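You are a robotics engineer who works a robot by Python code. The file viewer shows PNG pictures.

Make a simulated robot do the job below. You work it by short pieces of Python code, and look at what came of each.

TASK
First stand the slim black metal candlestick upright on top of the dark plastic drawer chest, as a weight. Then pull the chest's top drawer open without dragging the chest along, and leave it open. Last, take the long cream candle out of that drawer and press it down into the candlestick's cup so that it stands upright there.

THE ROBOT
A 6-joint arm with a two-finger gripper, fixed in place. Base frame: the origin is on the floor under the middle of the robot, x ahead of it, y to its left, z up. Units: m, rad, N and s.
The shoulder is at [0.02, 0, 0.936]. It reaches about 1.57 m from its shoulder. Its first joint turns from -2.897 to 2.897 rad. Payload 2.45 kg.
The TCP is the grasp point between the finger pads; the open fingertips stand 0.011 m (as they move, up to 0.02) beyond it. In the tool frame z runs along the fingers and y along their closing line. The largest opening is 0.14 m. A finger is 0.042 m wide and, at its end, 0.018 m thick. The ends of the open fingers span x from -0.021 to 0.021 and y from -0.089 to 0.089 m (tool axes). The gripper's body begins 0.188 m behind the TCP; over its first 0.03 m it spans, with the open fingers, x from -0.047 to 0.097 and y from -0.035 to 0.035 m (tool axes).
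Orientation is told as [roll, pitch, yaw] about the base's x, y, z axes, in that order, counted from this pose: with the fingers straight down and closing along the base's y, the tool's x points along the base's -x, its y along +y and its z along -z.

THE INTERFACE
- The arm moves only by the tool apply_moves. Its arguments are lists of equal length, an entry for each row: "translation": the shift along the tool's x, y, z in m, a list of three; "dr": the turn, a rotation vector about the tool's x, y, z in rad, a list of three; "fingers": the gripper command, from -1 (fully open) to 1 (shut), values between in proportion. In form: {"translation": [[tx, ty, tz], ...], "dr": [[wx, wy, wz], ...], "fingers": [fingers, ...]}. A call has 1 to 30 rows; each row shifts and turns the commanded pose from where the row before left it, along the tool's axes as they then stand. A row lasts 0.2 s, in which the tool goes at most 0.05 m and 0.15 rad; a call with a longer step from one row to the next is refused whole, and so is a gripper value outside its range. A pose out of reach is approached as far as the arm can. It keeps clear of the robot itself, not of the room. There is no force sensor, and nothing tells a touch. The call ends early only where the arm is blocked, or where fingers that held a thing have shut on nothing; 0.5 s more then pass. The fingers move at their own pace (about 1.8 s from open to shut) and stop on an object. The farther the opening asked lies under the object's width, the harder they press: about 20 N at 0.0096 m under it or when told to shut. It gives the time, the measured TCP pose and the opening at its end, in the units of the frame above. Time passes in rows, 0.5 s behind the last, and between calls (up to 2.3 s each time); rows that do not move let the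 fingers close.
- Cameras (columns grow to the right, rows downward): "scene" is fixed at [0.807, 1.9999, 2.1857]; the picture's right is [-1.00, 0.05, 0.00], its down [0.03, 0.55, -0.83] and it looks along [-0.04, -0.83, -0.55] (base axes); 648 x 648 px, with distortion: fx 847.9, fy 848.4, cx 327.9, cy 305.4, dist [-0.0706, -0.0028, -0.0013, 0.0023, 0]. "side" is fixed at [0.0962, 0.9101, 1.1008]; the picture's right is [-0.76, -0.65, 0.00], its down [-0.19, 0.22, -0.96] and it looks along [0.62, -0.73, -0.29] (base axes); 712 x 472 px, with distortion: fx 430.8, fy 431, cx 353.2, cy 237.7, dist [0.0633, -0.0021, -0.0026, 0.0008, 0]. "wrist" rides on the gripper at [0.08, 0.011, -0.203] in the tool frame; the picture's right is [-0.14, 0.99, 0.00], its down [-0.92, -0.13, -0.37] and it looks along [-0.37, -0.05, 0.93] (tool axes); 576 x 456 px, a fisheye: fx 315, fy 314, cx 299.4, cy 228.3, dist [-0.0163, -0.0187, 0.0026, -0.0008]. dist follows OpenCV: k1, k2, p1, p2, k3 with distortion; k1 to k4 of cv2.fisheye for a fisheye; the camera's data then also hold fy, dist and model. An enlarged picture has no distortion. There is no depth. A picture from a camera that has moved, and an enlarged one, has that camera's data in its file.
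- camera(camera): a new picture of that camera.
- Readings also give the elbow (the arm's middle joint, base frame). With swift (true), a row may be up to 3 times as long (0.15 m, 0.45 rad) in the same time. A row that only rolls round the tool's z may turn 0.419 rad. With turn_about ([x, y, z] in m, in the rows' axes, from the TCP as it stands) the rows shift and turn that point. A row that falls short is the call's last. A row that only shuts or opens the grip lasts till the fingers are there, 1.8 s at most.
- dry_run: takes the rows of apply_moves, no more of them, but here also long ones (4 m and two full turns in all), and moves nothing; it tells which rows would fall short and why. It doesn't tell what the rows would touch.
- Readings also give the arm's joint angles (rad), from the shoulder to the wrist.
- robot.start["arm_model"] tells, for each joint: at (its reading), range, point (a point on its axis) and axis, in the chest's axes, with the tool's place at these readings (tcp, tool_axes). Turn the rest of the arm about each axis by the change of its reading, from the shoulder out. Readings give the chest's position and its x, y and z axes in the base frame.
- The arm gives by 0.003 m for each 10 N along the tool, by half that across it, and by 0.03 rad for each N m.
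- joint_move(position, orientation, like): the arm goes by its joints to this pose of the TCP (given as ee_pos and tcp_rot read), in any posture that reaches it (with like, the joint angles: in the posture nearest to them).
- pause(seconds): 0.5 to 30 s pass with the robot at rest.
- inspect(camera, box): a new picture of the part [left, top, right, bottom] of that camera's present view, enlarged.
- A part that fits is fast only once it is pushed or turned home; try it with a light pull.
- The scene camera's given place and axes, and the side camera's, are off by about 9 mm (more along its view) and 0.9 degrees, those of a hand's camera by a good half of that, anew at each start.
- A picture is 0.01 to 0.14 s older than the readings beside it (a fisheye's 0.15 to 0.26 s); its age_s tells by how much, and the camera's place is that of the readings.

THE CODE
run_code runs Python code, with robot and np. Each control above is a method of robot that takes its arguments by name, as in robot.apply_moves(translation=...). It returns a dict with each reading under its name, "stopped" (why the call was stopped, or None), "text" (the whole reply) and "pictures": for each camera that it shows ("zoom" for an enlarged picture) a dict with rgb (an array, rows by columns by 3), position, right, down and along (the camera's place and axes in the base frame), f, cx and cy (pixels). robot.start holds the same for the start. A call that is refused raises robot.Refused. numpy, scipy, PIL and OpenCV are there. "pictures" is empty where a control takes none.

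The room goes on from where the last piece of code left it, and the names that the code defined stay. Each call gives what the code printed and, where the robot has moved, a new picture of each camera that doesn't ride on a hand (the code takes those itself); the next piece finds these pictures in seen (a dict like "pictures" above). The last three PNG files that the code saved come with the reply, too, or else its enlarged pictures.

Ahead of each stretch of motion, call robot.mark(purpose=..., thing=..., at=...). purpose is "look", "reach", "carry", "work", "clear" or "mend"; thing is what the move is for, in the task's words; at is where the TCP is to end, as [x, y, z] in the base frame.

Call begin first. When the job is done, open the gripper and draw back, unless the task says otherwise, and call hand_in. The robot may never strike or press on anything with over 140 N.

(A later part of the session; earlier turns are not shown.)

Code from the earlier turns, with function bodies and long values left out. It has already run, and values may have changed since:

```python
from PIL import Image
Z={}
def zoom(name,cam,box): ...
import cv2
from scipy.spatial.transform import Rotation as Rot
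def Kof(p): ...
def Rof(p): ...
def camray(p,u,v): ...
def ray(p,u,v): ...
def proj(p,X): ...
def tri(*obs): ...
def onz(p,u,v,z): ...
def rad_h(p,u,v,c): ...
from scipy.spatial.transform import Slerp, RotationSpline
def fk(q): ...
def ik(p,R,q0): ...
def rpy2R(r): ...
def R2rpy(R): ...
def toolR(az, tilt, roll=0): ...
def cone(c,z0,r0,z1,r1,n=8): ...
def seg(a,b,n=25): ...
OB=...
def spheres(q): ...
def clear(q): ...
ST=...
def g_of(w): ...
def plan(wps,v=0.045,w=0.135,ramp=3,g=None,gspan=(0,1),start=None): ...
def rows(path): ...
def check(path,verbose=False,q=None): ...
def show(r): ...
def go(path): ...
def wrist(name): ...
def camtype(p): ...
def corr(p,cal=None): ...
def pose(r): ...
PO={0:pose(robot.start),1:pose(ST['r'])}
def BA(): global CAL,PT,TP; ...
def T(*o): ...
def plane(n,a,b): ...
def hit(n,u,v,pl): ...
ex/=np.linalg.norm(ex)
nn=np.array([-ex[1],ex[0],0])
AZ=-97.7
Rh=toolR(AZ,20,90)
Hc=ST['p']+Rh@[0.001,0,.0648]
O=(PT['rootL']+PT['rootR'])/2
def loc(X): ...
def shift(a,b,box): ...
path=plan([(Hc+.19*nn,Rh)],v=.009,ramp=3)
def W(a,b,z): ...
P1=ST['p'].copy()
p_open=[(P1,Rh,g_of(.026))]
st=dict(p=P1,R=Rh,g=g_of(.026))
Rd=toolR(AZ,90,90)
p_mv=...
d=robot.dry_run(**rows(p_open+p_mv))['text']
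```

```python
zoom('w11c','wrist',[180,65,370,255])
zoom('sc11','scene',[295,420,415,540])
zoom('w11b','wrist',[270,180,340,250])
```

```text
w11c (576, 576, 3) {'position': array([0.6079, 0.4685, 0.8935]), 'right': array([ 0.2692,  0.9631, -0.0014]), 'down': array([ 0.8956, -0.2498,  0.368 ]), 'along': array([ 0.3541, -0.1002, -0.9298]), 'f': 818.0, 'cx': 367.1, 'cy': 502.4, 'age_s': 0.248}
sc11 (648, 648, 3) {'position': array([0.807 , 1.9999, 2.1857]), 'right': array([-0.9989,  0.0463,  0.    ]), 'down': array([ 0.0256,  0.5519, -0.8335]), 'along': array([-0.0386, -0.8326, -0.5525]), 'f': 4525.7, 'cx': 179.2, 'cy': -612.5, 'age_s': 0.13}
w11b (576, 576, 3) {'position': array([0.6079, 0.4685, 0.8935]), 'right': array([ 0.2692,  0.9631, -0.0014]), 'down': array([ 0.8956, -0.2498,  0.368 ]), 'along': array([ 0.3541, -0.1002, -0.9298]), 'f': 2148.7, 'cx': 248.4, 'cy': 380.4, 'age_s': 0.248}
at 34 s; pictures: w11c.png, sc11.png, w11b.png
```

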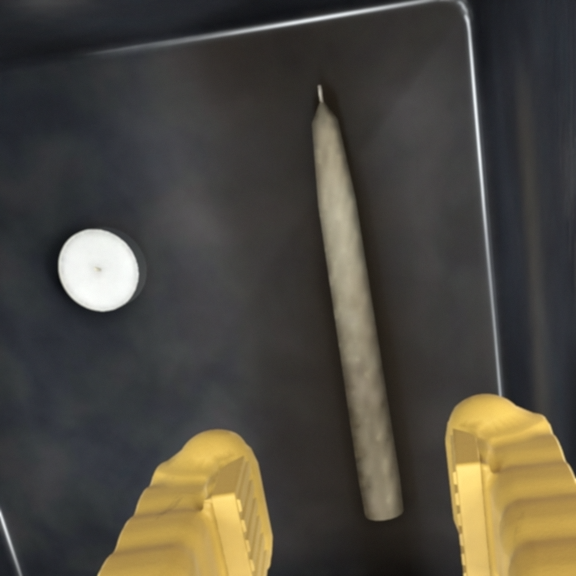

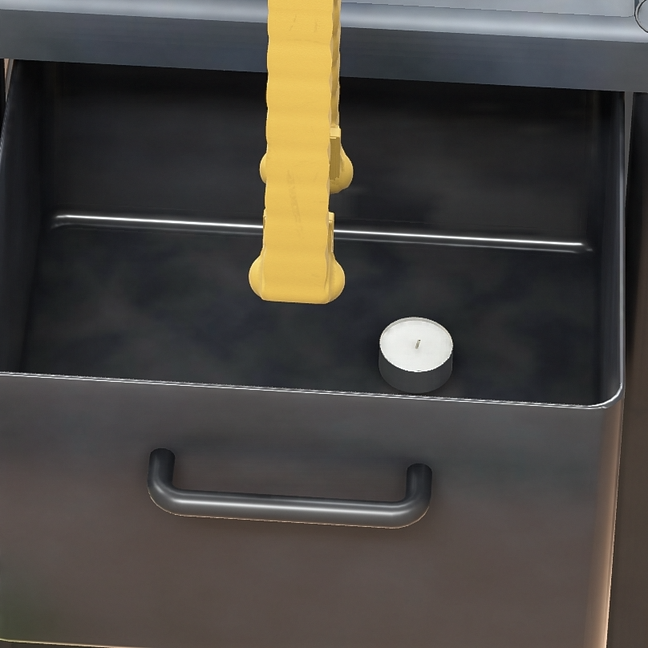

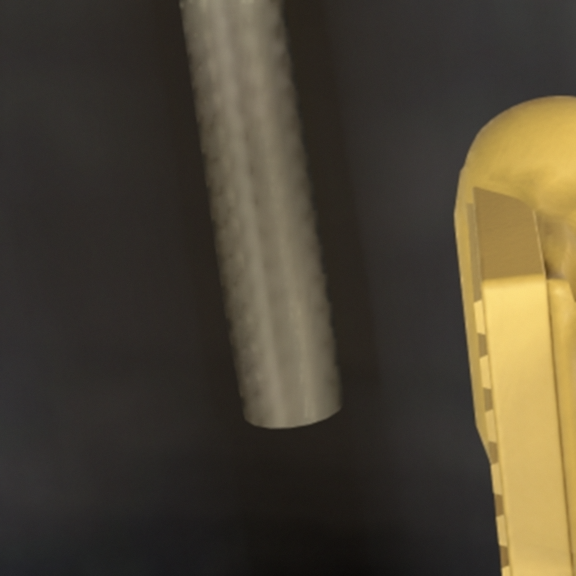

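```python
TL,e=T(('w11c',98.5,270),('sc11',416,345));print('tealight top',TL,e,loc(TL))
print([rad_h(corr('sc11'),u,v,TL) for u,v in[(379,345),(453,345),(416,345),(416,367)]])
print('roots',[ (loc(T(*o)[0]),T(*o)[1]) for o in[(('w11z',437,150),('sc11',289,510))]])
for z in(.476,.48,.484):
    a=onz(corr('w11c'),321.5,103,z);b=onz(corr('w11b'),293,409,z);m=onz(corr('w11c'),352.5,300,z)
    print(z,a,b,m,loc(a),loc(b),np.linalg.norm(a-b),np.degrees(np.arctan2((b-a)[1],(b-a)[0])),np.linalg.norm(onz(corr('w11b'),244,416,z)-onz(corr('w11b'),342,402,z)))
for u,v in[(145,84),(533,100)]:pass
print('circR now',onz(corr('w11'),76,38,.7036),PT['circR'])
for az in(-98,-80,-60,-40):
  for tilt in (0,10):
    q,e=ik(np.array([.653,.195,.985]),toolR(az,tilt),[-.6,.7,0,1.9,-.8,1.6,-.3]);print(az,tilt,q,round(e,4))
```

```text
tealight top [0.6155 0.3316 0.4759] [0.0003 0.0003] [-0.0544 -0.0077  0.4759]
[(0.0194, 0.4749), (0.0188, 0.4774), (0.0003, 0.4759), (0.0001, 0.4599)]
roots [(array([-0.0039,  0.2191,  0.5955]), array([0.0018, 0.0018]))]
0.476 [0.5739 0.4578 0.476 ] [0.7765 0.4327 0.476 ] [0.6621 0.4474 0.476 ] [-0.1125  0.1119  0.476 ] [0.0917 0.114  0.476 ] 0.20416876357416489 -7.058691038451192 0.02060413545675911
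0.48 [0.5742 0.458  0.48  ] [0.7749 0.4331 0.48  ] [0.6616 0.4476 0.48  ] [-0.1121  0.112   0.48  ] [0.09   0.1142 0.48  ] 0.2021891771868028 -7.058691038451188 0.020404361184928572
0.484 [0.5746 0.4581 0.484 ] [0.7733 0.4335 0.484 ] [0.661  0.4478 0.484 ] [-0.1118  0.1122  0.484 ] [0.0884 0.1143 0.484 ] 0.2002095907994408 -7.058691038451194 0.02020458691309805
circR now [0.4973 0.3371 0.7036] [0.4975 0.3411 0.7036]
-98 0 [-0.6467  0.7403  0.      1.8223 -0.8729  1.9685 -0.4327] 0.0
-98 10 [-0.6426  0.6763  0.      1.8186 -0.8147  1.8543 -0.4614] 0.0
-80 0 [-0.7233  0.6745  0.      1.9896 -1.0732  1.8129 -0.4158] 0.0
-80 10 [-0.7178  0.6049  0.      1.9833 -1.0142  1.691  -0.4705] 0.0
-60 0 [-0.7841  0.5997  0.      2.1931 -1.3252  1.6589 -0.3381] 0.0
-60 10 [-0.777   0.5203  0.      2.183  -1.2684  1.5183 -0.4242] 0.0
-40 0 [-0.8012  0.5327  0.      2.4014 -1.6406  1.556  -0.2071] 0.0
-40 10 [-0.7925  0.4382  0.      2.3865 -1.5918  1.38   -0.3221] 0.0
at 34 s; pictures: none, as the robot has not moved
```

```python
a=onz(corr('w11c'),321.5,103,.471);b=onz(corr('w11b'),293,409,.471);u=(a-b)/np.linalg.norm(a-b)
GC=b+.078*u;print(GC,loc(GC))
Rc=toolR(-97.1,90,90)
robot.mark(purpose='reach',thing="long cream candle",at=[GC[0],GC[1],.482])
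path=plan([([GC[0]-.0005,GC[1]-.0004,.525],Rc)],v=.035,ramp=2,g=g_of(.045))
check(path);go(path);r=robot.pause(seconds=.5);show(r);PO[12]=pose(r)
wrist('w12')
zoom('w12c','wrist',[130,30,410,310])
zoom('w12b','wrist',[265,220,345,300])
```

```text
[0.7011 0.4418 0.471 ] [0.0158 0.113  0.471 ]
6 rows; min clearance {'wlamp': 0.434, 'blamp': 0.813, 'chair1': 0.411, 'chair2': 0.692, 'lid': 0.266, 'stick': 0.109, 'edge': 0.012, 'dfront': -0.02, 'dsides': 0.09, 'handle': 0.008} max dq [0.003  0.0437 0.     0.0092 0.     0.0408 0.0051]
{'stopped': None, 'clock': 36.0, 'ee_pos': [0.7015, 0.4431, 0.5248], 'tcp_rot': [0.002, -0.001, -0.129], 'grip_width': 0.0439, 'joint angles': [-0.576, 0.887, 0.0, 1.892, 0.002, 0.365, 0.703]}
err [ 0.0009  0.0017 -0.0002] [ 0.0019 -0.0012 -0.0051]
{'stopped': None, 'clock': 36.5, 'ee_pos': [0.7014, 0.443, 0.5249], 'tcp_rot': [0.002, -0.001, -0.129], 'grip_width': 0.0439, 'joint angles': [-0.576, 0.887, 0.0, 1.892, 0.0, 0.363, 0.703]}
w12c (576, 576, 3) {'position': array([0.6244, 0.4644, 0.7275]), 'right': array([0.2643, 0.9645, 0.    ]), 'down': array([ 0.8965, -0.2456,  0.3687]), 'along': array([ 0.3556, -0.0974, -0.9295]), 'f': 492.2, 'cx': 360.7, 'cy': 426.2, 'age_s': 0.225}
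w12b (576, 576, 3) {'position': array([0.6244, 0.4644, 0.7275]), 'right': array([0.2643, 0.9645, 0.    ]), 'down': array([ 0.8965, -0.2456,  0.3687]), 'along': array([ 0.3556, -0.0974, -0.9295]), 'f': 2148.7, 'cx': 248.0, 'cy': 64.6, 'age_s': 0.225}
at 37 s; pictures: scene, side, w12.png, w12c.png, w12b.png
```

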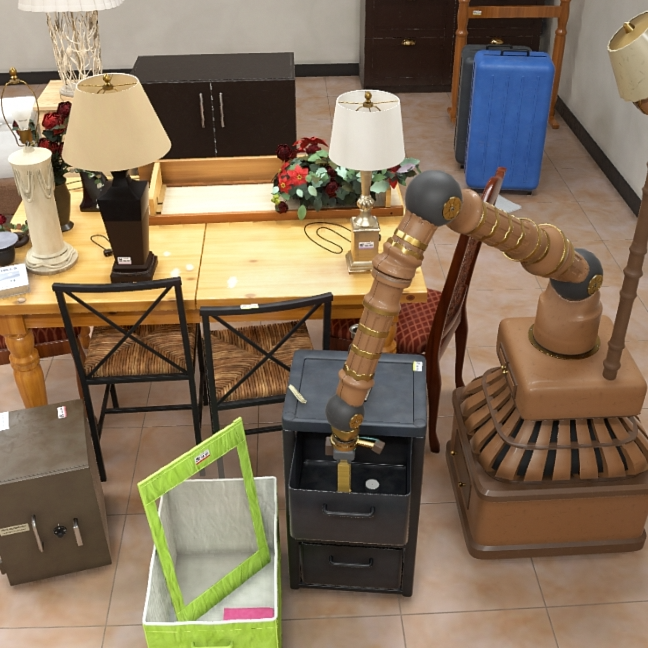

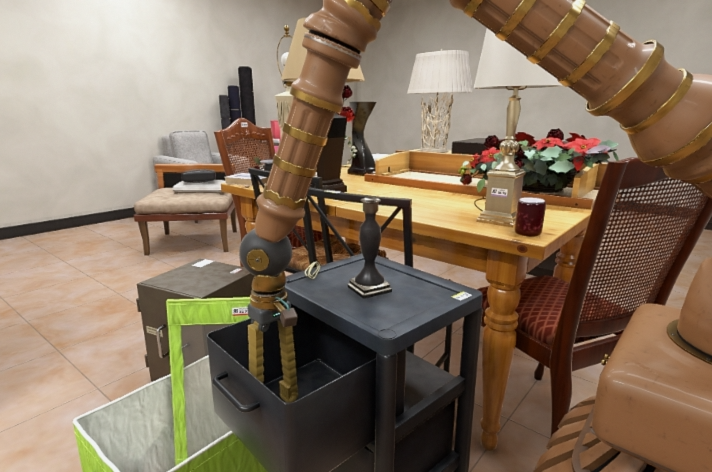

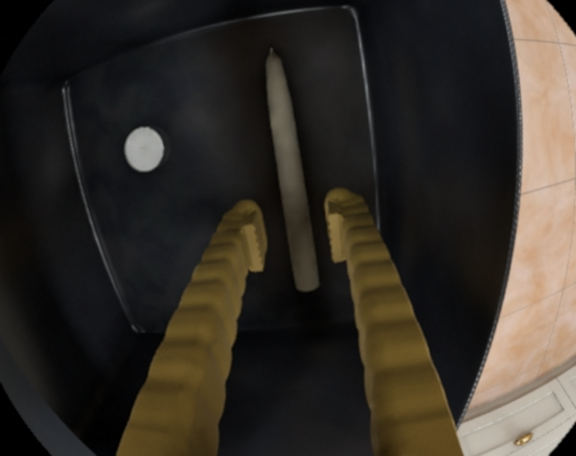

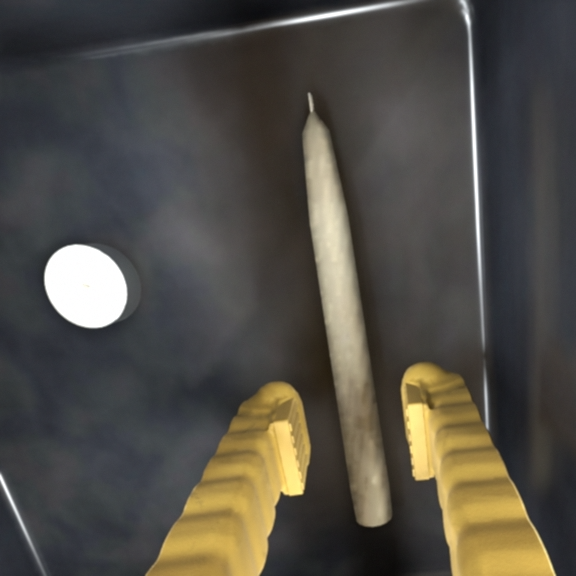

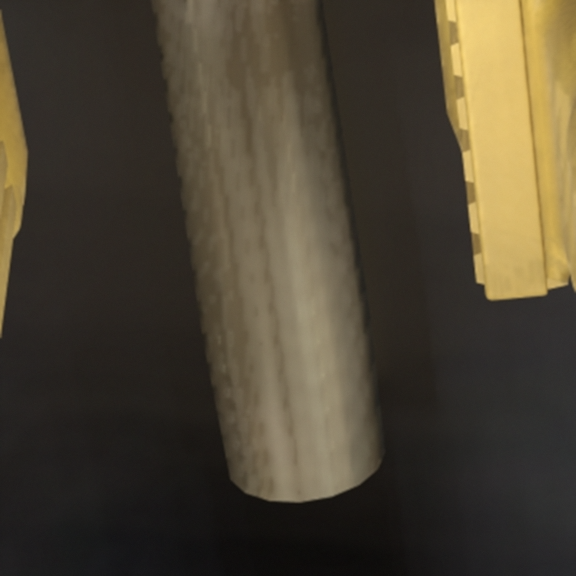

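```python
A,e=T(('w11c',321.5,103),('w12c',312,112));print('tip',A,e)
B,e=T(('w11b',293,409),('w12b',306,463));print('base',B,e)
print('tl',T(('w11c',98.5,270),('w12c',86,286)))
for z in(.466,.470,.474):
    print(z,np.linalg.norm(onz(corr('w11c'),320,85,z)-onz(corr('w11b'),293,409,z)),np.linalg.norm(onz(corr('w12c'),309.5,93,z)-onz(corr('w12b'),306,463,z)))
p,R=PO[12]
for n,u_,v_ in[('w12c',312,112),('w12c',341,300),('w12b',306,463)]:print(R.T@(onz(corr(n),u_,v_,.471)-p))
```

```text
tip [0.5731 0.458  0.4671] [0.0005 0.0005]
base [0.7737 0.4338 0.4833] [0.0004 0.0004]
tl (array([0.6152, 0.3321, 0.4774]), array([0.0001, 0.0001]))
0.466 0.21661099223235328 0.2204488097195231
0.47 0.21456047182686647 0.2170117227867625
0.474 0.21250995142137954 0.21357463585400183
[ 0.1285 -0.001   0.0538]
[ 0.0471 -0.0006  0.0539]
[-0.0806 -0.0002  0.054 ]
at 37 s; pictures: none, as the robot has not moved
```

```python
Pg=ST['p']+np.array([0,-.0003,.484-.5249])
path=plan([(Pg,Rc)],v=.015,ramp=2,g=g_of(.036),gspan=(0,.6))+[(Pg,Rc,1.0),(Pg,Rc,1.0)]
go(path);PO[13]=pose(ST['r'])
zoom('w13c','wrist',[150,25,450,345])
zoom('w13z','wrist',[235,170,355,290])
```

```text
{'stopped': None, 'clock': 38.9, 'ee_pos': [0.7008, 0.443, 0.4843], 'tcp_rot': [0.0, 0.001, -0.129], 'grip_width': 0.0203, 'joint angles': [-0.576, 0.937, 0.0, 1.88, 0.003, 0.326, 0.702]}
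err [0.0002 0.0019 0.0002] [ 0.0001  0.001  -0.0051]
w13c (576, 576, 3) {'position': array([0.6231, 0.4654, 0.688 ]), 'right': array([ 0.2632,  0.9648, -0.0009]), 'down': array([ 0.8974, -0.2444,  0.3673]), 'along': array([ 0.3541, -0.0974, -0.9301]), 'f': 445.8, 'cx': 286.3, 'cy': 384.2, 'age_s': 0.225}
w13z (576, 576, 3) {'position': array([0.6231, 0.4654, 0.688 ]), 'right': array([ 0.2632,  0.9648, -0.0009]), 'down': array([ 0.8974, -0.2444,  0.3673]), 'along': array([ 0.3541, -0.0974, -0.9301]), 'f': 1465.1, 'cx': 309.4, 'cy': 279.3, 'age_s': 0.225}
at 39 s; pictures: scene, side, w13c.png, w13z.png
```

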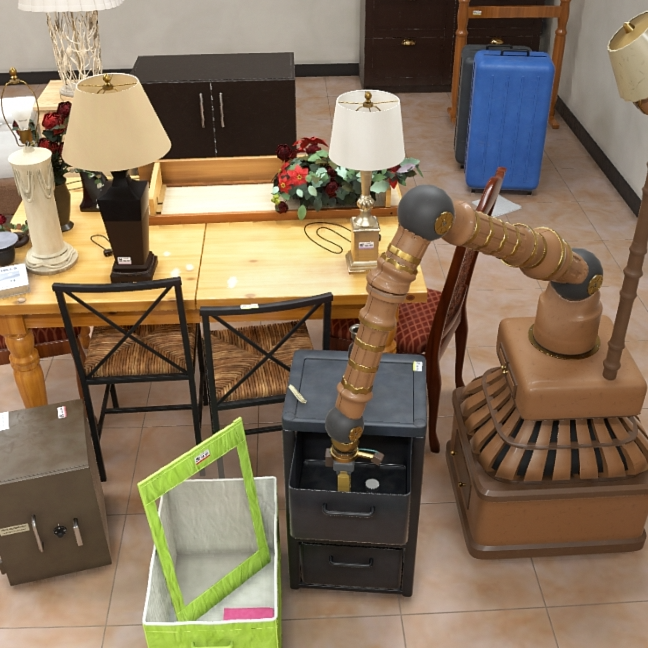

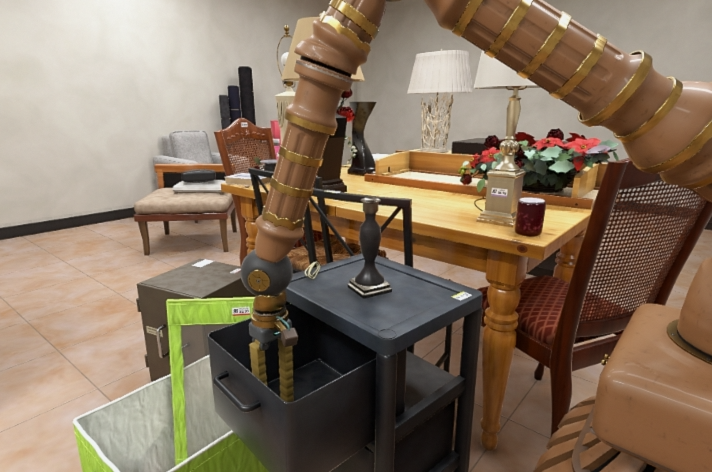

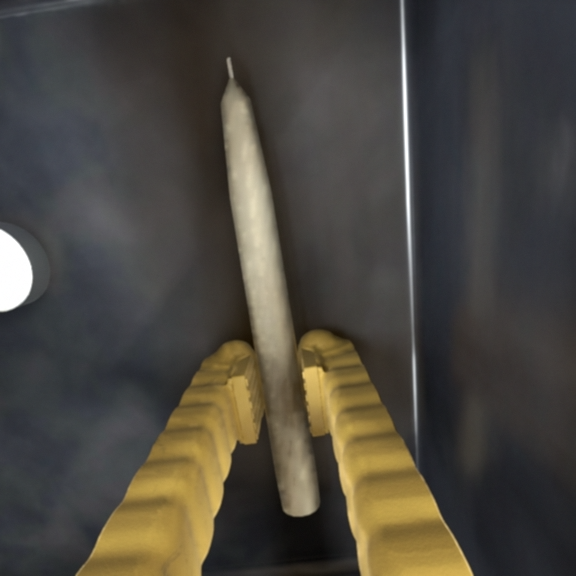

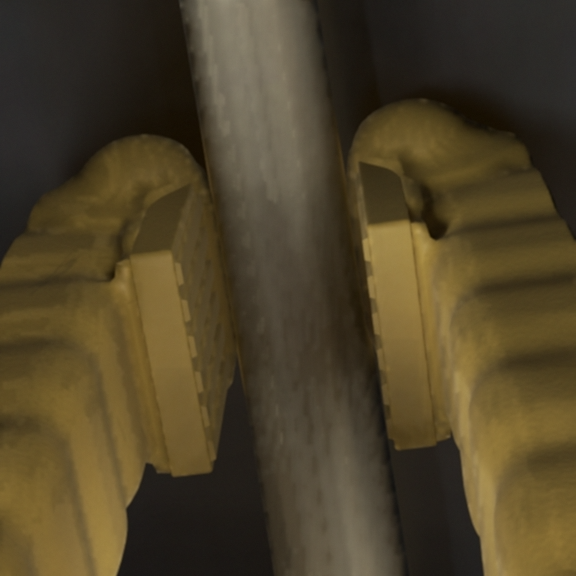

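```python
CUP=PT['cup7'].copy()
Ri=toolR(-77,0)
sl=Slerp([0,1],Rot.from_matrix([Rc,Ri]));Rm=lambda s:sl(s).as_matrix()
Pi=CUP-Ri@[-.081,0,.010]+[0,0,.028]-np.array([.0005,.0015,0])
path=plan([(Pg+[0,0,.2],Rc),([.688,.405,.885],Rm(.42)),([.662,.29,1.02],Rm(.8)),(Pi,Ri)],v=.04,w=.13,ramp=3)
print(check(path))
for k in('stick','edge','dfront','dsides'):
    print(k,min(np.linalg.norm(seg(a+b@[-.081,0,.01],a+b@[.137,0,.01])[:,None]-OB[k][None],axis=2).min() for a,b,_ in path))
d=robot.dry_run(**rows(path))['text'];print(d)
if 'every row' in d:
    robot.mark(purpose='carry',thing="long cream candle",at=Pi.tolist())
    go(path);r=robot.pause(seconds=.5);show(r);PO[14]=pose(r)
    zoom('w14c','wrist',[120,25,480,405])
    zoom('si14','side',[290,80,450,225])
    zoom('sc14','scene',[298,230,418,350])
```

```text
26 rows; min clearance {'wlamp': 0.433, 'blamp': 0.678, 'chair1': 0.27, 'chair2': 0.566, 'lid': 0.255, 'stick': 0.096, 'edge': 0.01, 'dfront': -0.017, 'dsides': 0.07, 'handle': 0.008} max dq [0.0154 0.0503 0.     0.0852 0.0823 0.1627 0.0858]
[-0.7453  0.6263  0.      2.0066 -1.1085  1.8146 -0.4512]
stick 0.028903019264547948
edge 0.09976975042373559
dfront 0.07714790555114817
dsides 0.02438788966424923
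every row is in reach
{'stopped': None, 'clock': 44.5, 'ee_pos': [0.6513, 0.2034, 1.0174], 'tcp_rot': [-1.022, 1.57, 0.778], 'grip_width': 0.0209, 'joint angles': [-0.745, 0.627, 0.0, 2.005, -1.11, 1.813, -0.45]}
err [ 0.0014 -0.0001  0.0006] [ 0.0006 -0.0006  0.0023]
{'stopped': None, 'clock': 45.0, 'ee_pos': [0.6515, 0.2037, 1.017], 'tcp_rot': [-0.979, 1.568, 0.82], 'grip_width': 0.0209, 'joint angles': [-0.745, 0.628, 0.0, 2.004, -1.108, 1.813, -0.45]}
w14c (576, 576, 3) {'position': array([0.5947, 0.3997, 1.0966]), 'right': array([-0.9648, -0.2234, -0.1386]), 'down': array([ 0.0416,  0.3907, -0.9195]), 'along': array([ 0.2596, -0.893 , -0.3676]), 'f': 346.0, 'cx': 286.5, 'cy': 316.7, 'age_s': 0.23}
si14 (475, 712, 3) {'position': array([0.0962, 0.9101, 1.1008]), 'right': array([-0.7622, -0.6473,  0.    ]), 'down': array([-0.1888,  0.2224, -0.9565]), 'along': array([ 0.6191, -0.7291, -0.2917]), 'f': 1427.4, 'cx': 300.7, 'cy': 516.3, 'age_s': 0.117}
sc14 (648, 648, 3) {'position': array([0.807 , 1.9999, 2.1857]), 'right': array([-0.9989,  0.0463,  0.    ]), 'down': array([ 0.0256,  0.5519, -0.8335]), 'along': array([-0.0386, -0.8326, -0.5525]), 'f': 4575.4, 'cx': 161.6, 'cy': 406.8, 'age_s': 0.111}
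at 45 s; pictures: scene, side, w14c.png, si14.png, sc14.png
```

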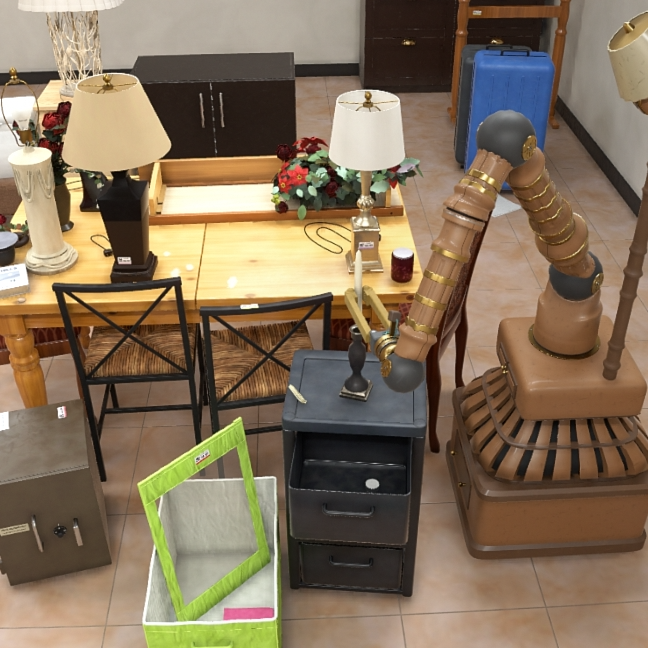

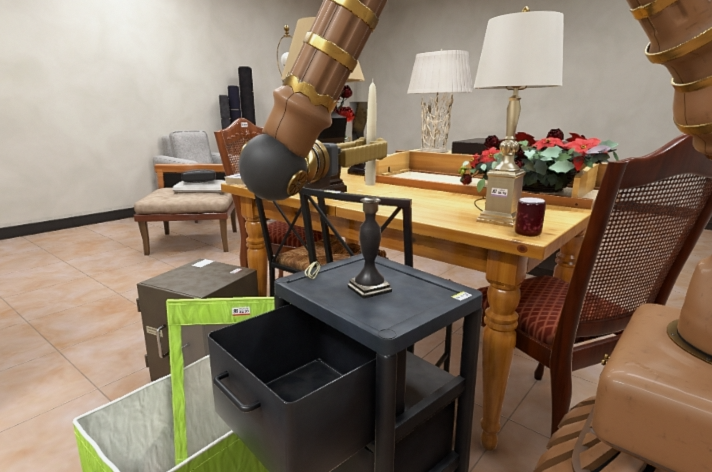

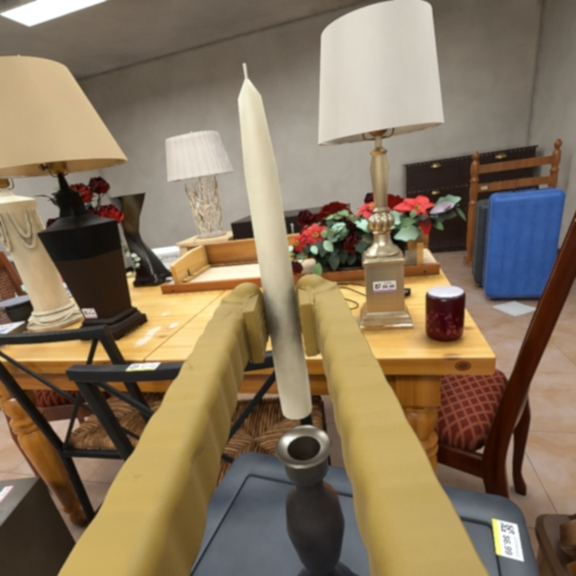

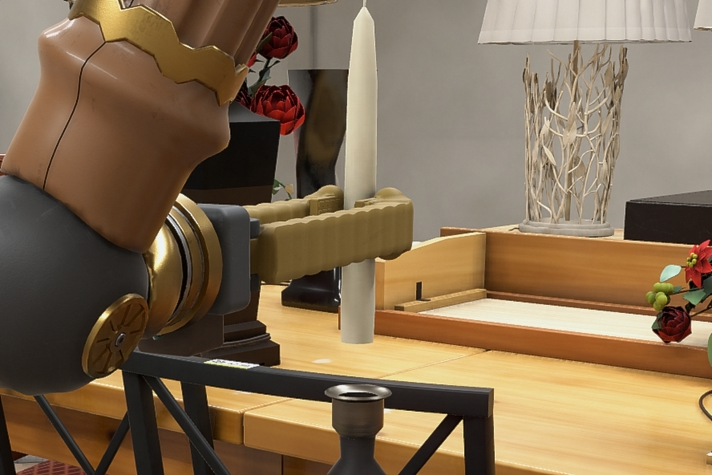

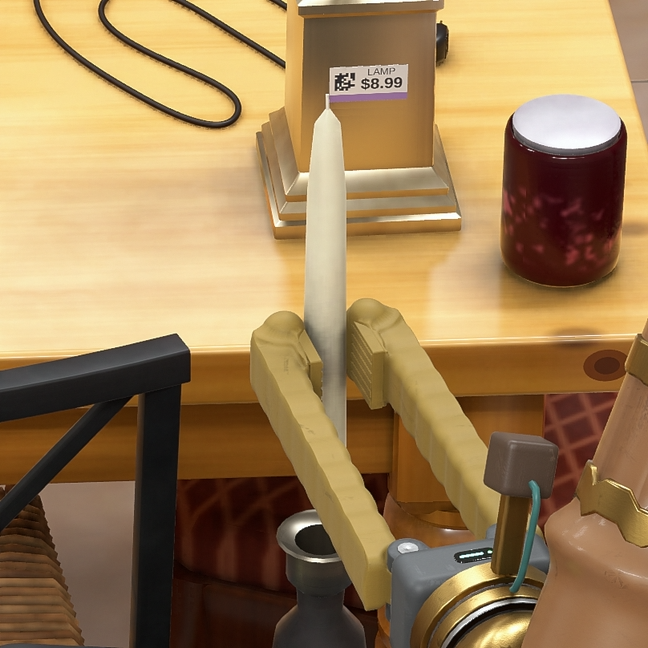

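```python
zoom('w14z','wrist',[272,285,352,365])
zoom('si14z','side',[335,165,405,215])
zoom('sc14z','scene',[327,285,387,345])
```

```text
w14z (576, 576, 3) {'position': array([0.5947, 0.3997, 1.0966]), 'right': array([-0.9648, -0.2234, -0.1386]), 'down': array([ 0.0416,  0.3907, -0.9195]), 'along': array([ 0.2596, -0.893 , -0.3676]), 'f': 1989.6, 'cx': 201.2, 'cy': -363.7, 'age_s': 0.23}
si14z (475, 712, 3) {'position': array([0.0962, 0.9101, 1.1008]), 'right': array([-0.7622, -0.6473,  0.    ]), 'down': array([-0.1888,  0.2224, -0.9565]), 'along': array([ 0.6191, -0.7291, -0.2917]), 'f': 4110.7, 'cx': 195.9, 'cy': 690.9, 'age_s': 0.117}
sc14z (648, 648, 3) {'position': array([0.807 , 1.9999, 2.1857]), 'right': array([-0.9989,  0.0463,  0.    ]), 'down': array([ 0.0256,  0.5519, -0.8335]), 'along': array([-0.0386, -0.8326, -0.5525]), 'f': 9157.4, 'cx': 9.4, 'cy': 220.0, 'age_s': 0.111}
at 45 s; pictures: w14z.png, si14z.png, sc14z.png
```

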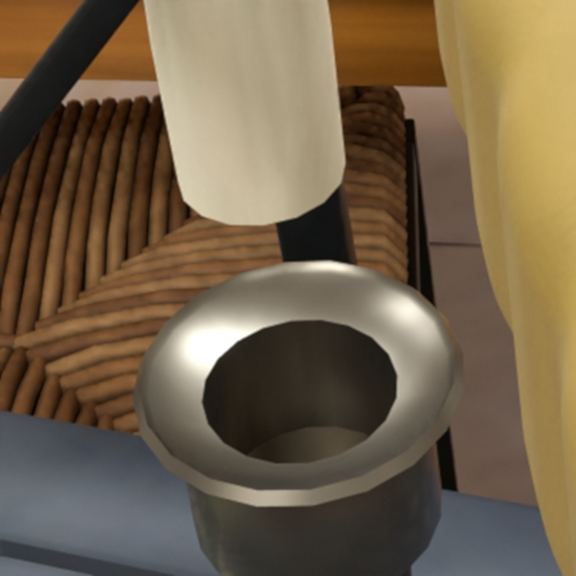

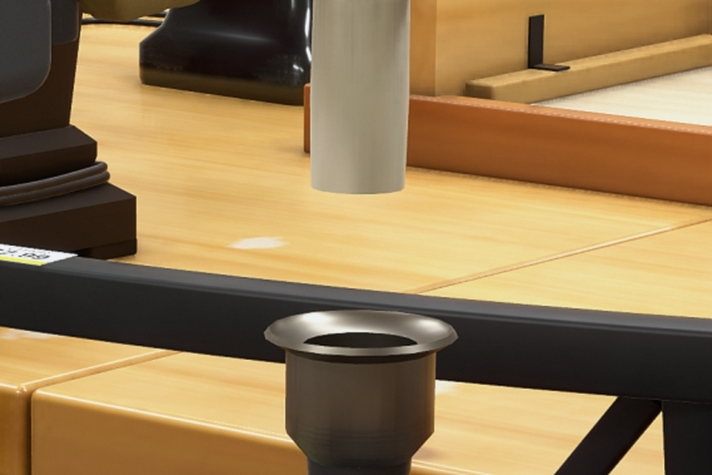

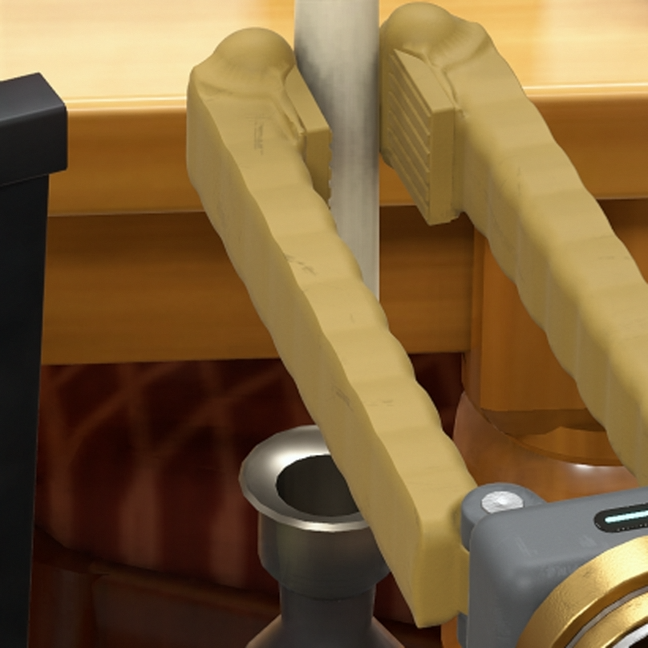

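```python
FT,e=T(('w14z',263.5,175),('si14z',358.5,185));print('foot',FT,e)
CU,e=T(('w14z',299,377),('si14z',361,330));print('cup',CU,e)
TI,e=T(('w14c',246,79),('si14',364.5,7));print('tip',TI,e)
TI2,e=T(('sc14',328,109),('si14',364.5,7));print('tip sc/si',TI2,e)
CU2,e=T(('ref_sc',332.5,103),('si14z',361,330));print('cup sc/si',CU2,e)
print('foot-cup',FT-CU,'lean',(TI-FT)/np.linalg.norm(TI-FT),'tip-cup',TI2-CU2)
p,R=PO[14];print('foot in tool',R.T@(FT-p),'tip',R.T@(TI-p))
print('bore r',[rad_h(corr('w14z'),u,v,CU) for u,v in[(203,402),(397,382)]],'foot r',[rad_h(corr('si14z'),u,v,FT) for u,v in[(311,185),(406,185),(310,100),(409,100)]])
o,d=ray(corr('w14z'),308,427);dist=np.linalg.norm(CU[:2]-o[:2])+.013;print('cup floor',o+d*dist/np.linalg.norm(d[:2]))
```

```text
foot [0.6527 0.197  0.9406] [0.0003 0.0003]
cup [0.6522 0.1962 0.9076] [0.0004 0.0004]
tip [0.6542 0.1924 1.144 ] [0.001 0.001]
tip sc/si [0.653  0.1927 1.1434] [0.0004 0.0004]
cup sc/si [0.6529 0.1943 0.9077] [0.0004 0.0004]
foot-cup [0.0005 0.0008 0.0331] lean [ 0.0076 -0.0229  0.9997] tip-cup [ 0.0001 -0.0016  0.2357]
foot in tool [-0.0764  0.0005  0.0069] tip [ 0.127  -0.0004  0.0115]
bore r [(0.0133, 0.9064), (0.0124, 0.9046)] foot r [(0.0104, 0.9407), (0.0108, 0.9409), (0.0108, 0.9597), (0.0112, 0.9599)]
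cup floor [0.6561 0.1838 0.8863]
at 45 s; pictures: none, as the robot has not moved
```

```python
ft=R.T@(FT-p)
lean=np.array([.004,-.018,1]);lean/=np.linalg.norm(lean)
Rj=Rot.from_rotvec(np.cross(lean,[0,0,1])).as_matrix()@Ri
foot_cmd=ST['p']+Ri@ft+np.r_[(CU-FT)[:2],0]
def at_depth(dp): return foot_cmd+[0,0,-.0331-dp]-Rj@ft
robot.mark(purpose='work',thing="long cream candle",at=at_depth(.0225).tolist())
sl=Slerp([0,1],Rot.from_matrix([Ri,Rj]))
path=[]
for dp,s in[(-.028,.3),(-.019,.7),(-.010,1),(-.002,1),(.004,1),(.009,1),(.013,1),(.0165,1),(.019,1),(.021,1),(.0225,1)]:
    Rs_=sl(s).as_matrix();path.append((foot_cmd+[0,0,-.0331-dp]-Rs_@ft,Rs_,1.0))
go(path);r=robot.pause(seconds=.5);show(r);PO[15]=pose(r)
zoom('w15c','wrist',[120,25,480,405])
zoom('si15','side',[290,90,450,235])
zoom('w15z','wrist',[250,190,370,330])
```

```text
{'stopped': None, 'clock': 47.5, 'ee_pos': [0.651, 0.2046, 0.9608], 'tcp_rot': [3.048, 1.552, -1.435], 'grip_width': 0.0209, 'joint angles': [-0.747, 0.707, 0.0, 2.012, -1.098, 1.792, -0.375]}
err [ 0.0018  0.0006 -0.0002] [-0.0006  0.0015  0.0025]
{'stopped': None, 'clock': 48.0, 'ee_pos': [0.651, 0.2046, 0.9609], 'tcp_rot': [3.036, 1.551, -1.449], 'grip_width': 0.0209, 'joint angles': [-0.747, 0.707, 0.0, 2.012, -1.098, 1.792, -0.375]}
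w15c (576, 576, 3) {'position': array([0.5932, 0.402 , 1.0381]), 'right': array([-0.9648, -0.2256, -0.1348]), 'down': array([ 0.043 ,  0.3705, -0.9279]), 'along': array([ 0.2592, -0.9011, -0.3477]), 'f': 346.0, 'cx': 286.5, 'cy': 316.7, 'age_s': 0.243}
si15 (475, 712, 3) {'position': array([0.0962, 0.9101, 1.1008]), 'right': array([-0.7622, -0.6473,  0.    ]), 'down': array([-0.1888,  0.2224, -0.9565]), 'along': array([ 0.6191, -0.7291, -0.2917]), 'f': 1424.3, 'cx': 300.9, 'cy': 483.1, 'age_s': 0.13}
w15z (576, 576, 3) {'position': array([0.5932, 0.402 , 1.0381]), 'right': array([-0.9648, -0.2256, -0.1348]), 'down': array([ 0.043 ,  0.3705, -0.9279]), 'along': array([ 0.2592, -0.9011, -0.3477]), 'f': 1232.6, 'cx': 242.9, 'cy': 153.5, 'age_s': 0.243}
at 48 s; pictures: scene, side, w15c.png, si15.png, w15z.png
```

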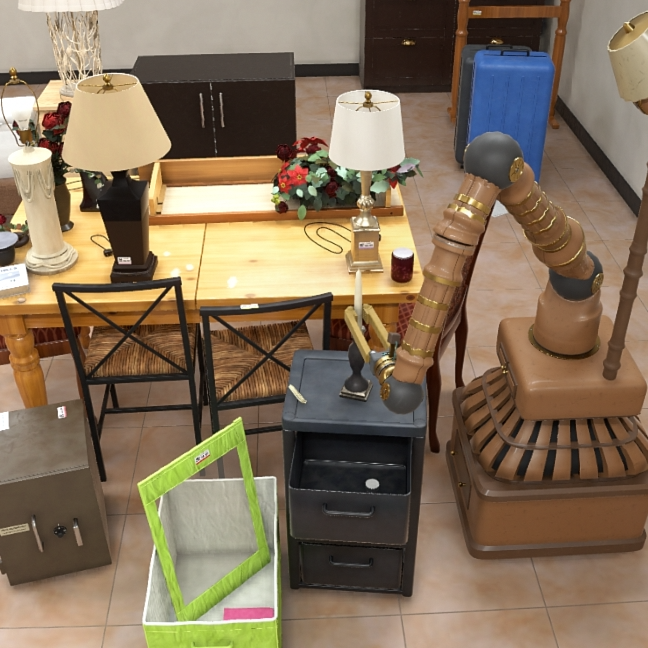

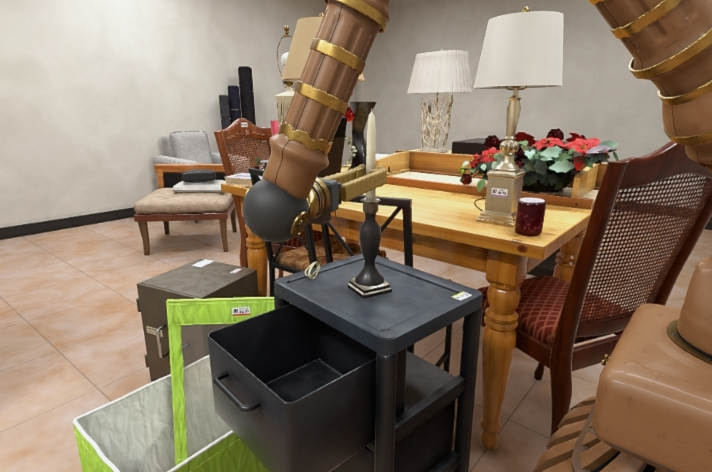

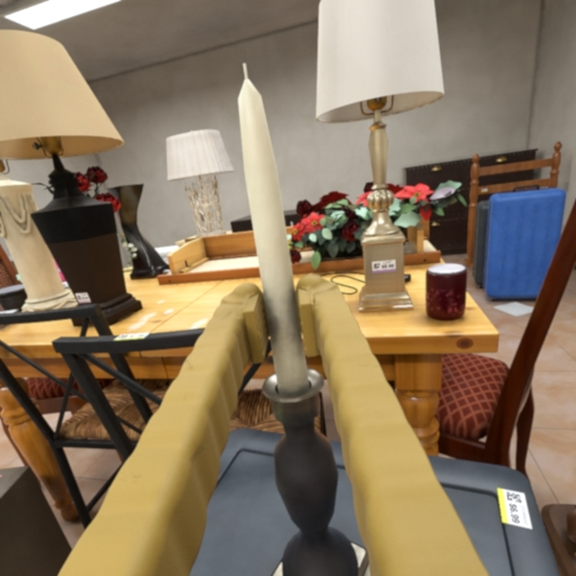

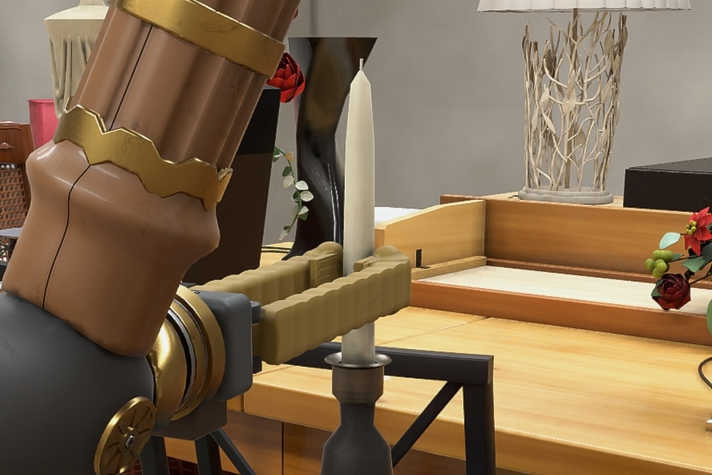

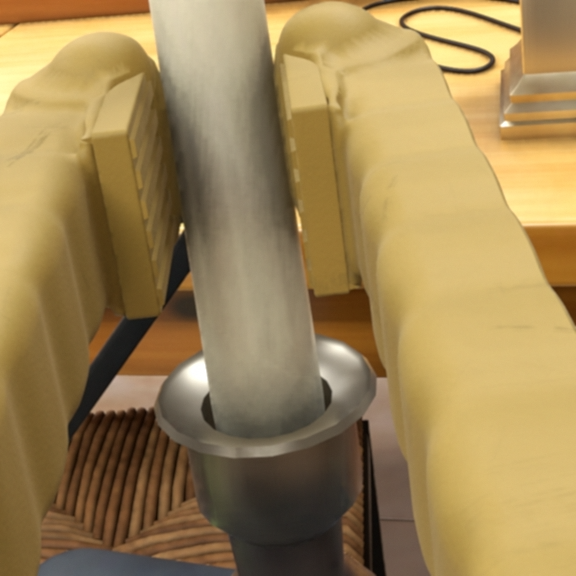

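```python
def snap(k):
    import io,contextlib
    with contextlib.redirect_stdout(io.StringIO()):
        zoom(f'tipw{k}','wrist',[235,20,305,90]);zoom(f'base{k}','side',[335,250,410,305]);zoom(f'tips{k}','side',[335,95,410,145]);zoom(f'cups{k}','side',[335,165,410,215]);zoom(f'wz{k}','wrist',[250,190,370,330])
snap(15)
robot.mark(purpose='work',thing="long cream candle",at=at_depth(.0265).tolist())
go([(at_depth(d),Rj,1.0) for d in(.024,.0255,.0265,.0265)])
snap(16)
print('tip in wrist',shift('tipw15','tipw16',(200,100,400,400)),'base',shift('base15','base16',(100,100,600,450)))
Image.fromarray(np.vstack([np.hstack([Z['tips15']['rgb'],Z['tips16']['rgb']]),np.hstack([Z['cups15']['rgb'],Z['cups16']['rgb']])])).save('cmp.png')
Image.fromarray(np.hstack([Z['tipw15']['rgb'],Z['tipw16']['rgb']])).save('cmp2.png')
```

```text
{'stopped': None, 'clock': 48.9, 'ee_pos': [0.6495, 0.2046, 0.9605], 'tcp_rot': [3.104, 1.547, -1.38], 'grip_width': 0.0209, 'joint angles': [-0.747, 0.709, 0.0, 2.012, -1.098, 1.798, -0.372]}
err [0.0003 0.0006 0.0035] [-0.0054 -0.0005  0.0015]
tip in wrist ((0.014126785209185755, -0.13058248978299503), 0.9999775741577148) base ((-0.0340780116332553, 0.03983422840465778), 0.9639014984130859)
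at 49 s; pictures: scene, side, wz16.png, cmp.png, cmp2.png
```

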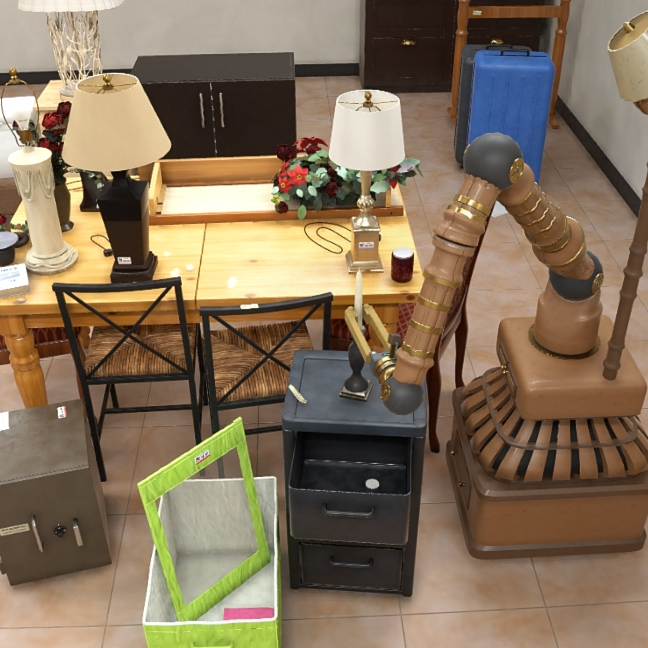

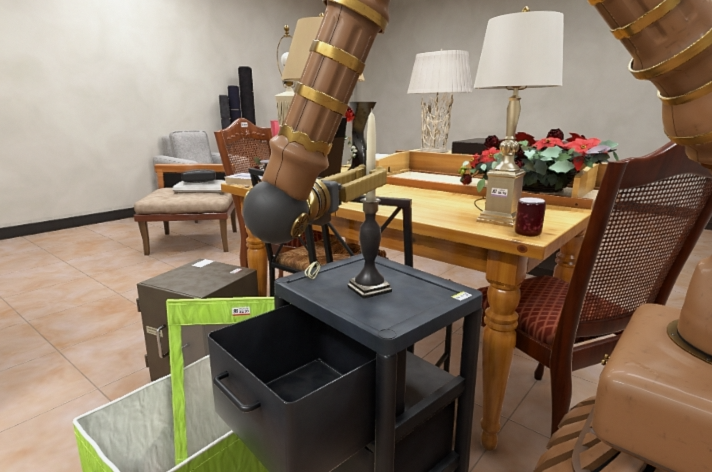

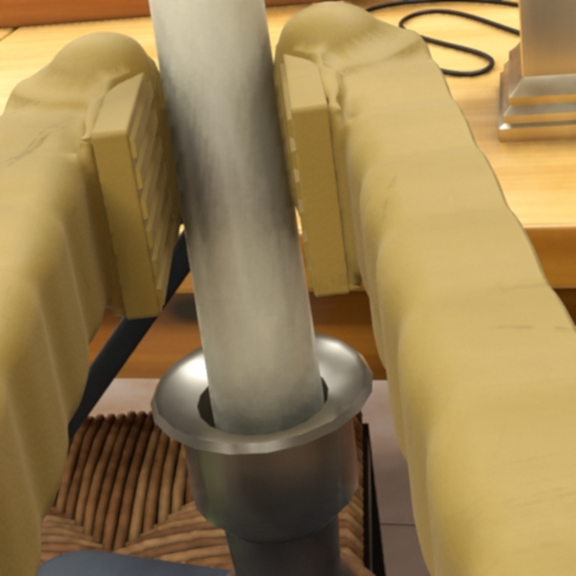

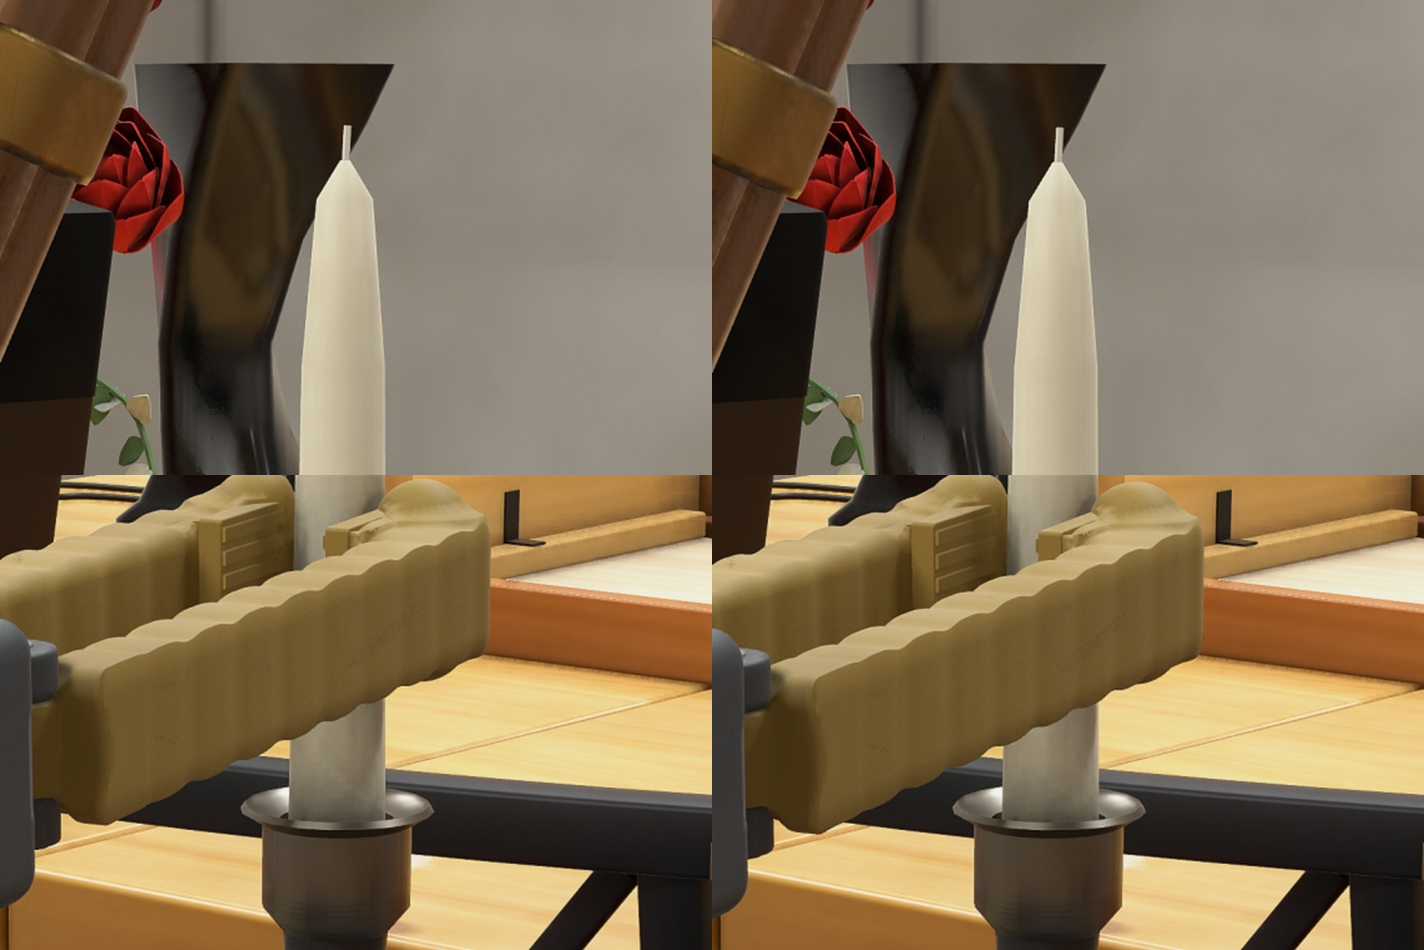

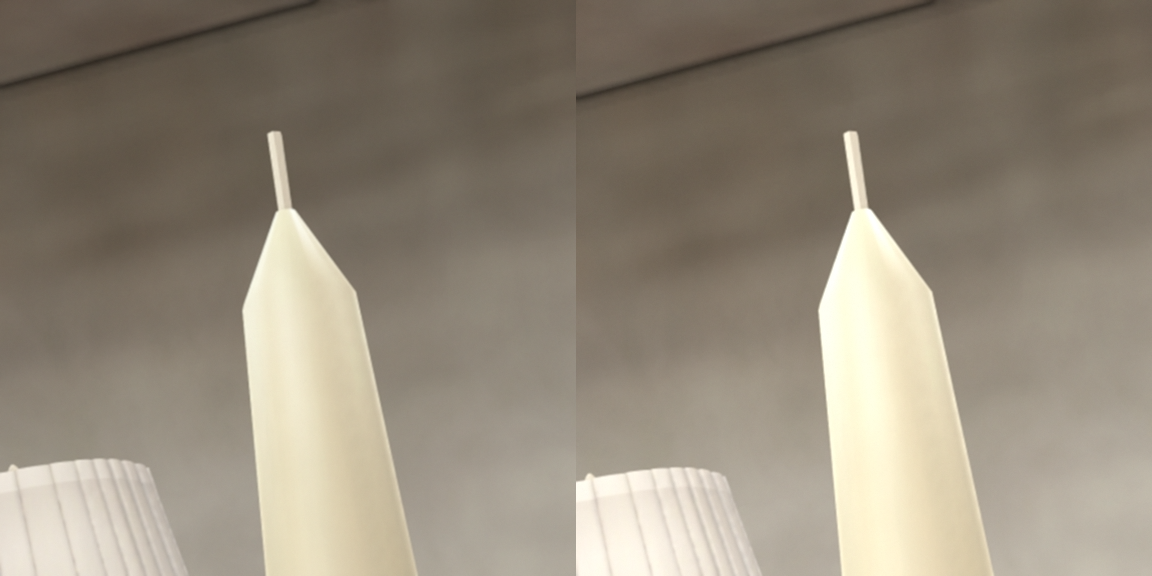

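```python
robot.mark(purpose='work',thing="long cream candle",at=at_depth(.0195).tolist())
go([(at_depth(d),Rj,1.0) for d in(.024,.0215,.0195,.0195)])
snap(17)
print('tip in wrist',shift('tipw15','tipw17',(200,100,400,400)),'base',shift('base15','base17',(130,200,540,420)),'tip side',shift('tips16','tips17',(300,110,390,260)))
Image.fromarray(np.vstack([np.hstack([Z['tips16']['rgb'],Z['tips17']['rgb']]),np.hstack([Z['cups16']['rgb'],Z['cups17']['rgb']])])).save('cmp.png')
Image.fromarray(np.hstack([Z['base16']['rgb'],Z['base17']['rgb']])).save('cmp2.png')
```

```text
{'stopped': None, 'clock': 49.9, 'ee_pos': [0.6497, 0.2039, 0.9638], 'tcp_rot': [3.026, 1.553, -1.458], 'grip_width': 0.0209, 'joint angles': [-0.747, 0.702, 0.0, 2.012, -1.098, 1.794, -0.379]}
err [ 0.0005 -0.0001 -0.0002] [0.0003 0.002  0.0015]
tip in wrist ((-1.1752089560910548, 0.14019847413746334), 1.0198789827982584) base ((-0.046008158325435033, 0.5000151076951056), 0.9784749584433473) tip side ((-0.27013246658521695, -0.2271223532569877), 0.34054042929190176)
at 50 s; pictures: scene, side, wz17.png, cmp.png, cmp2.png
```

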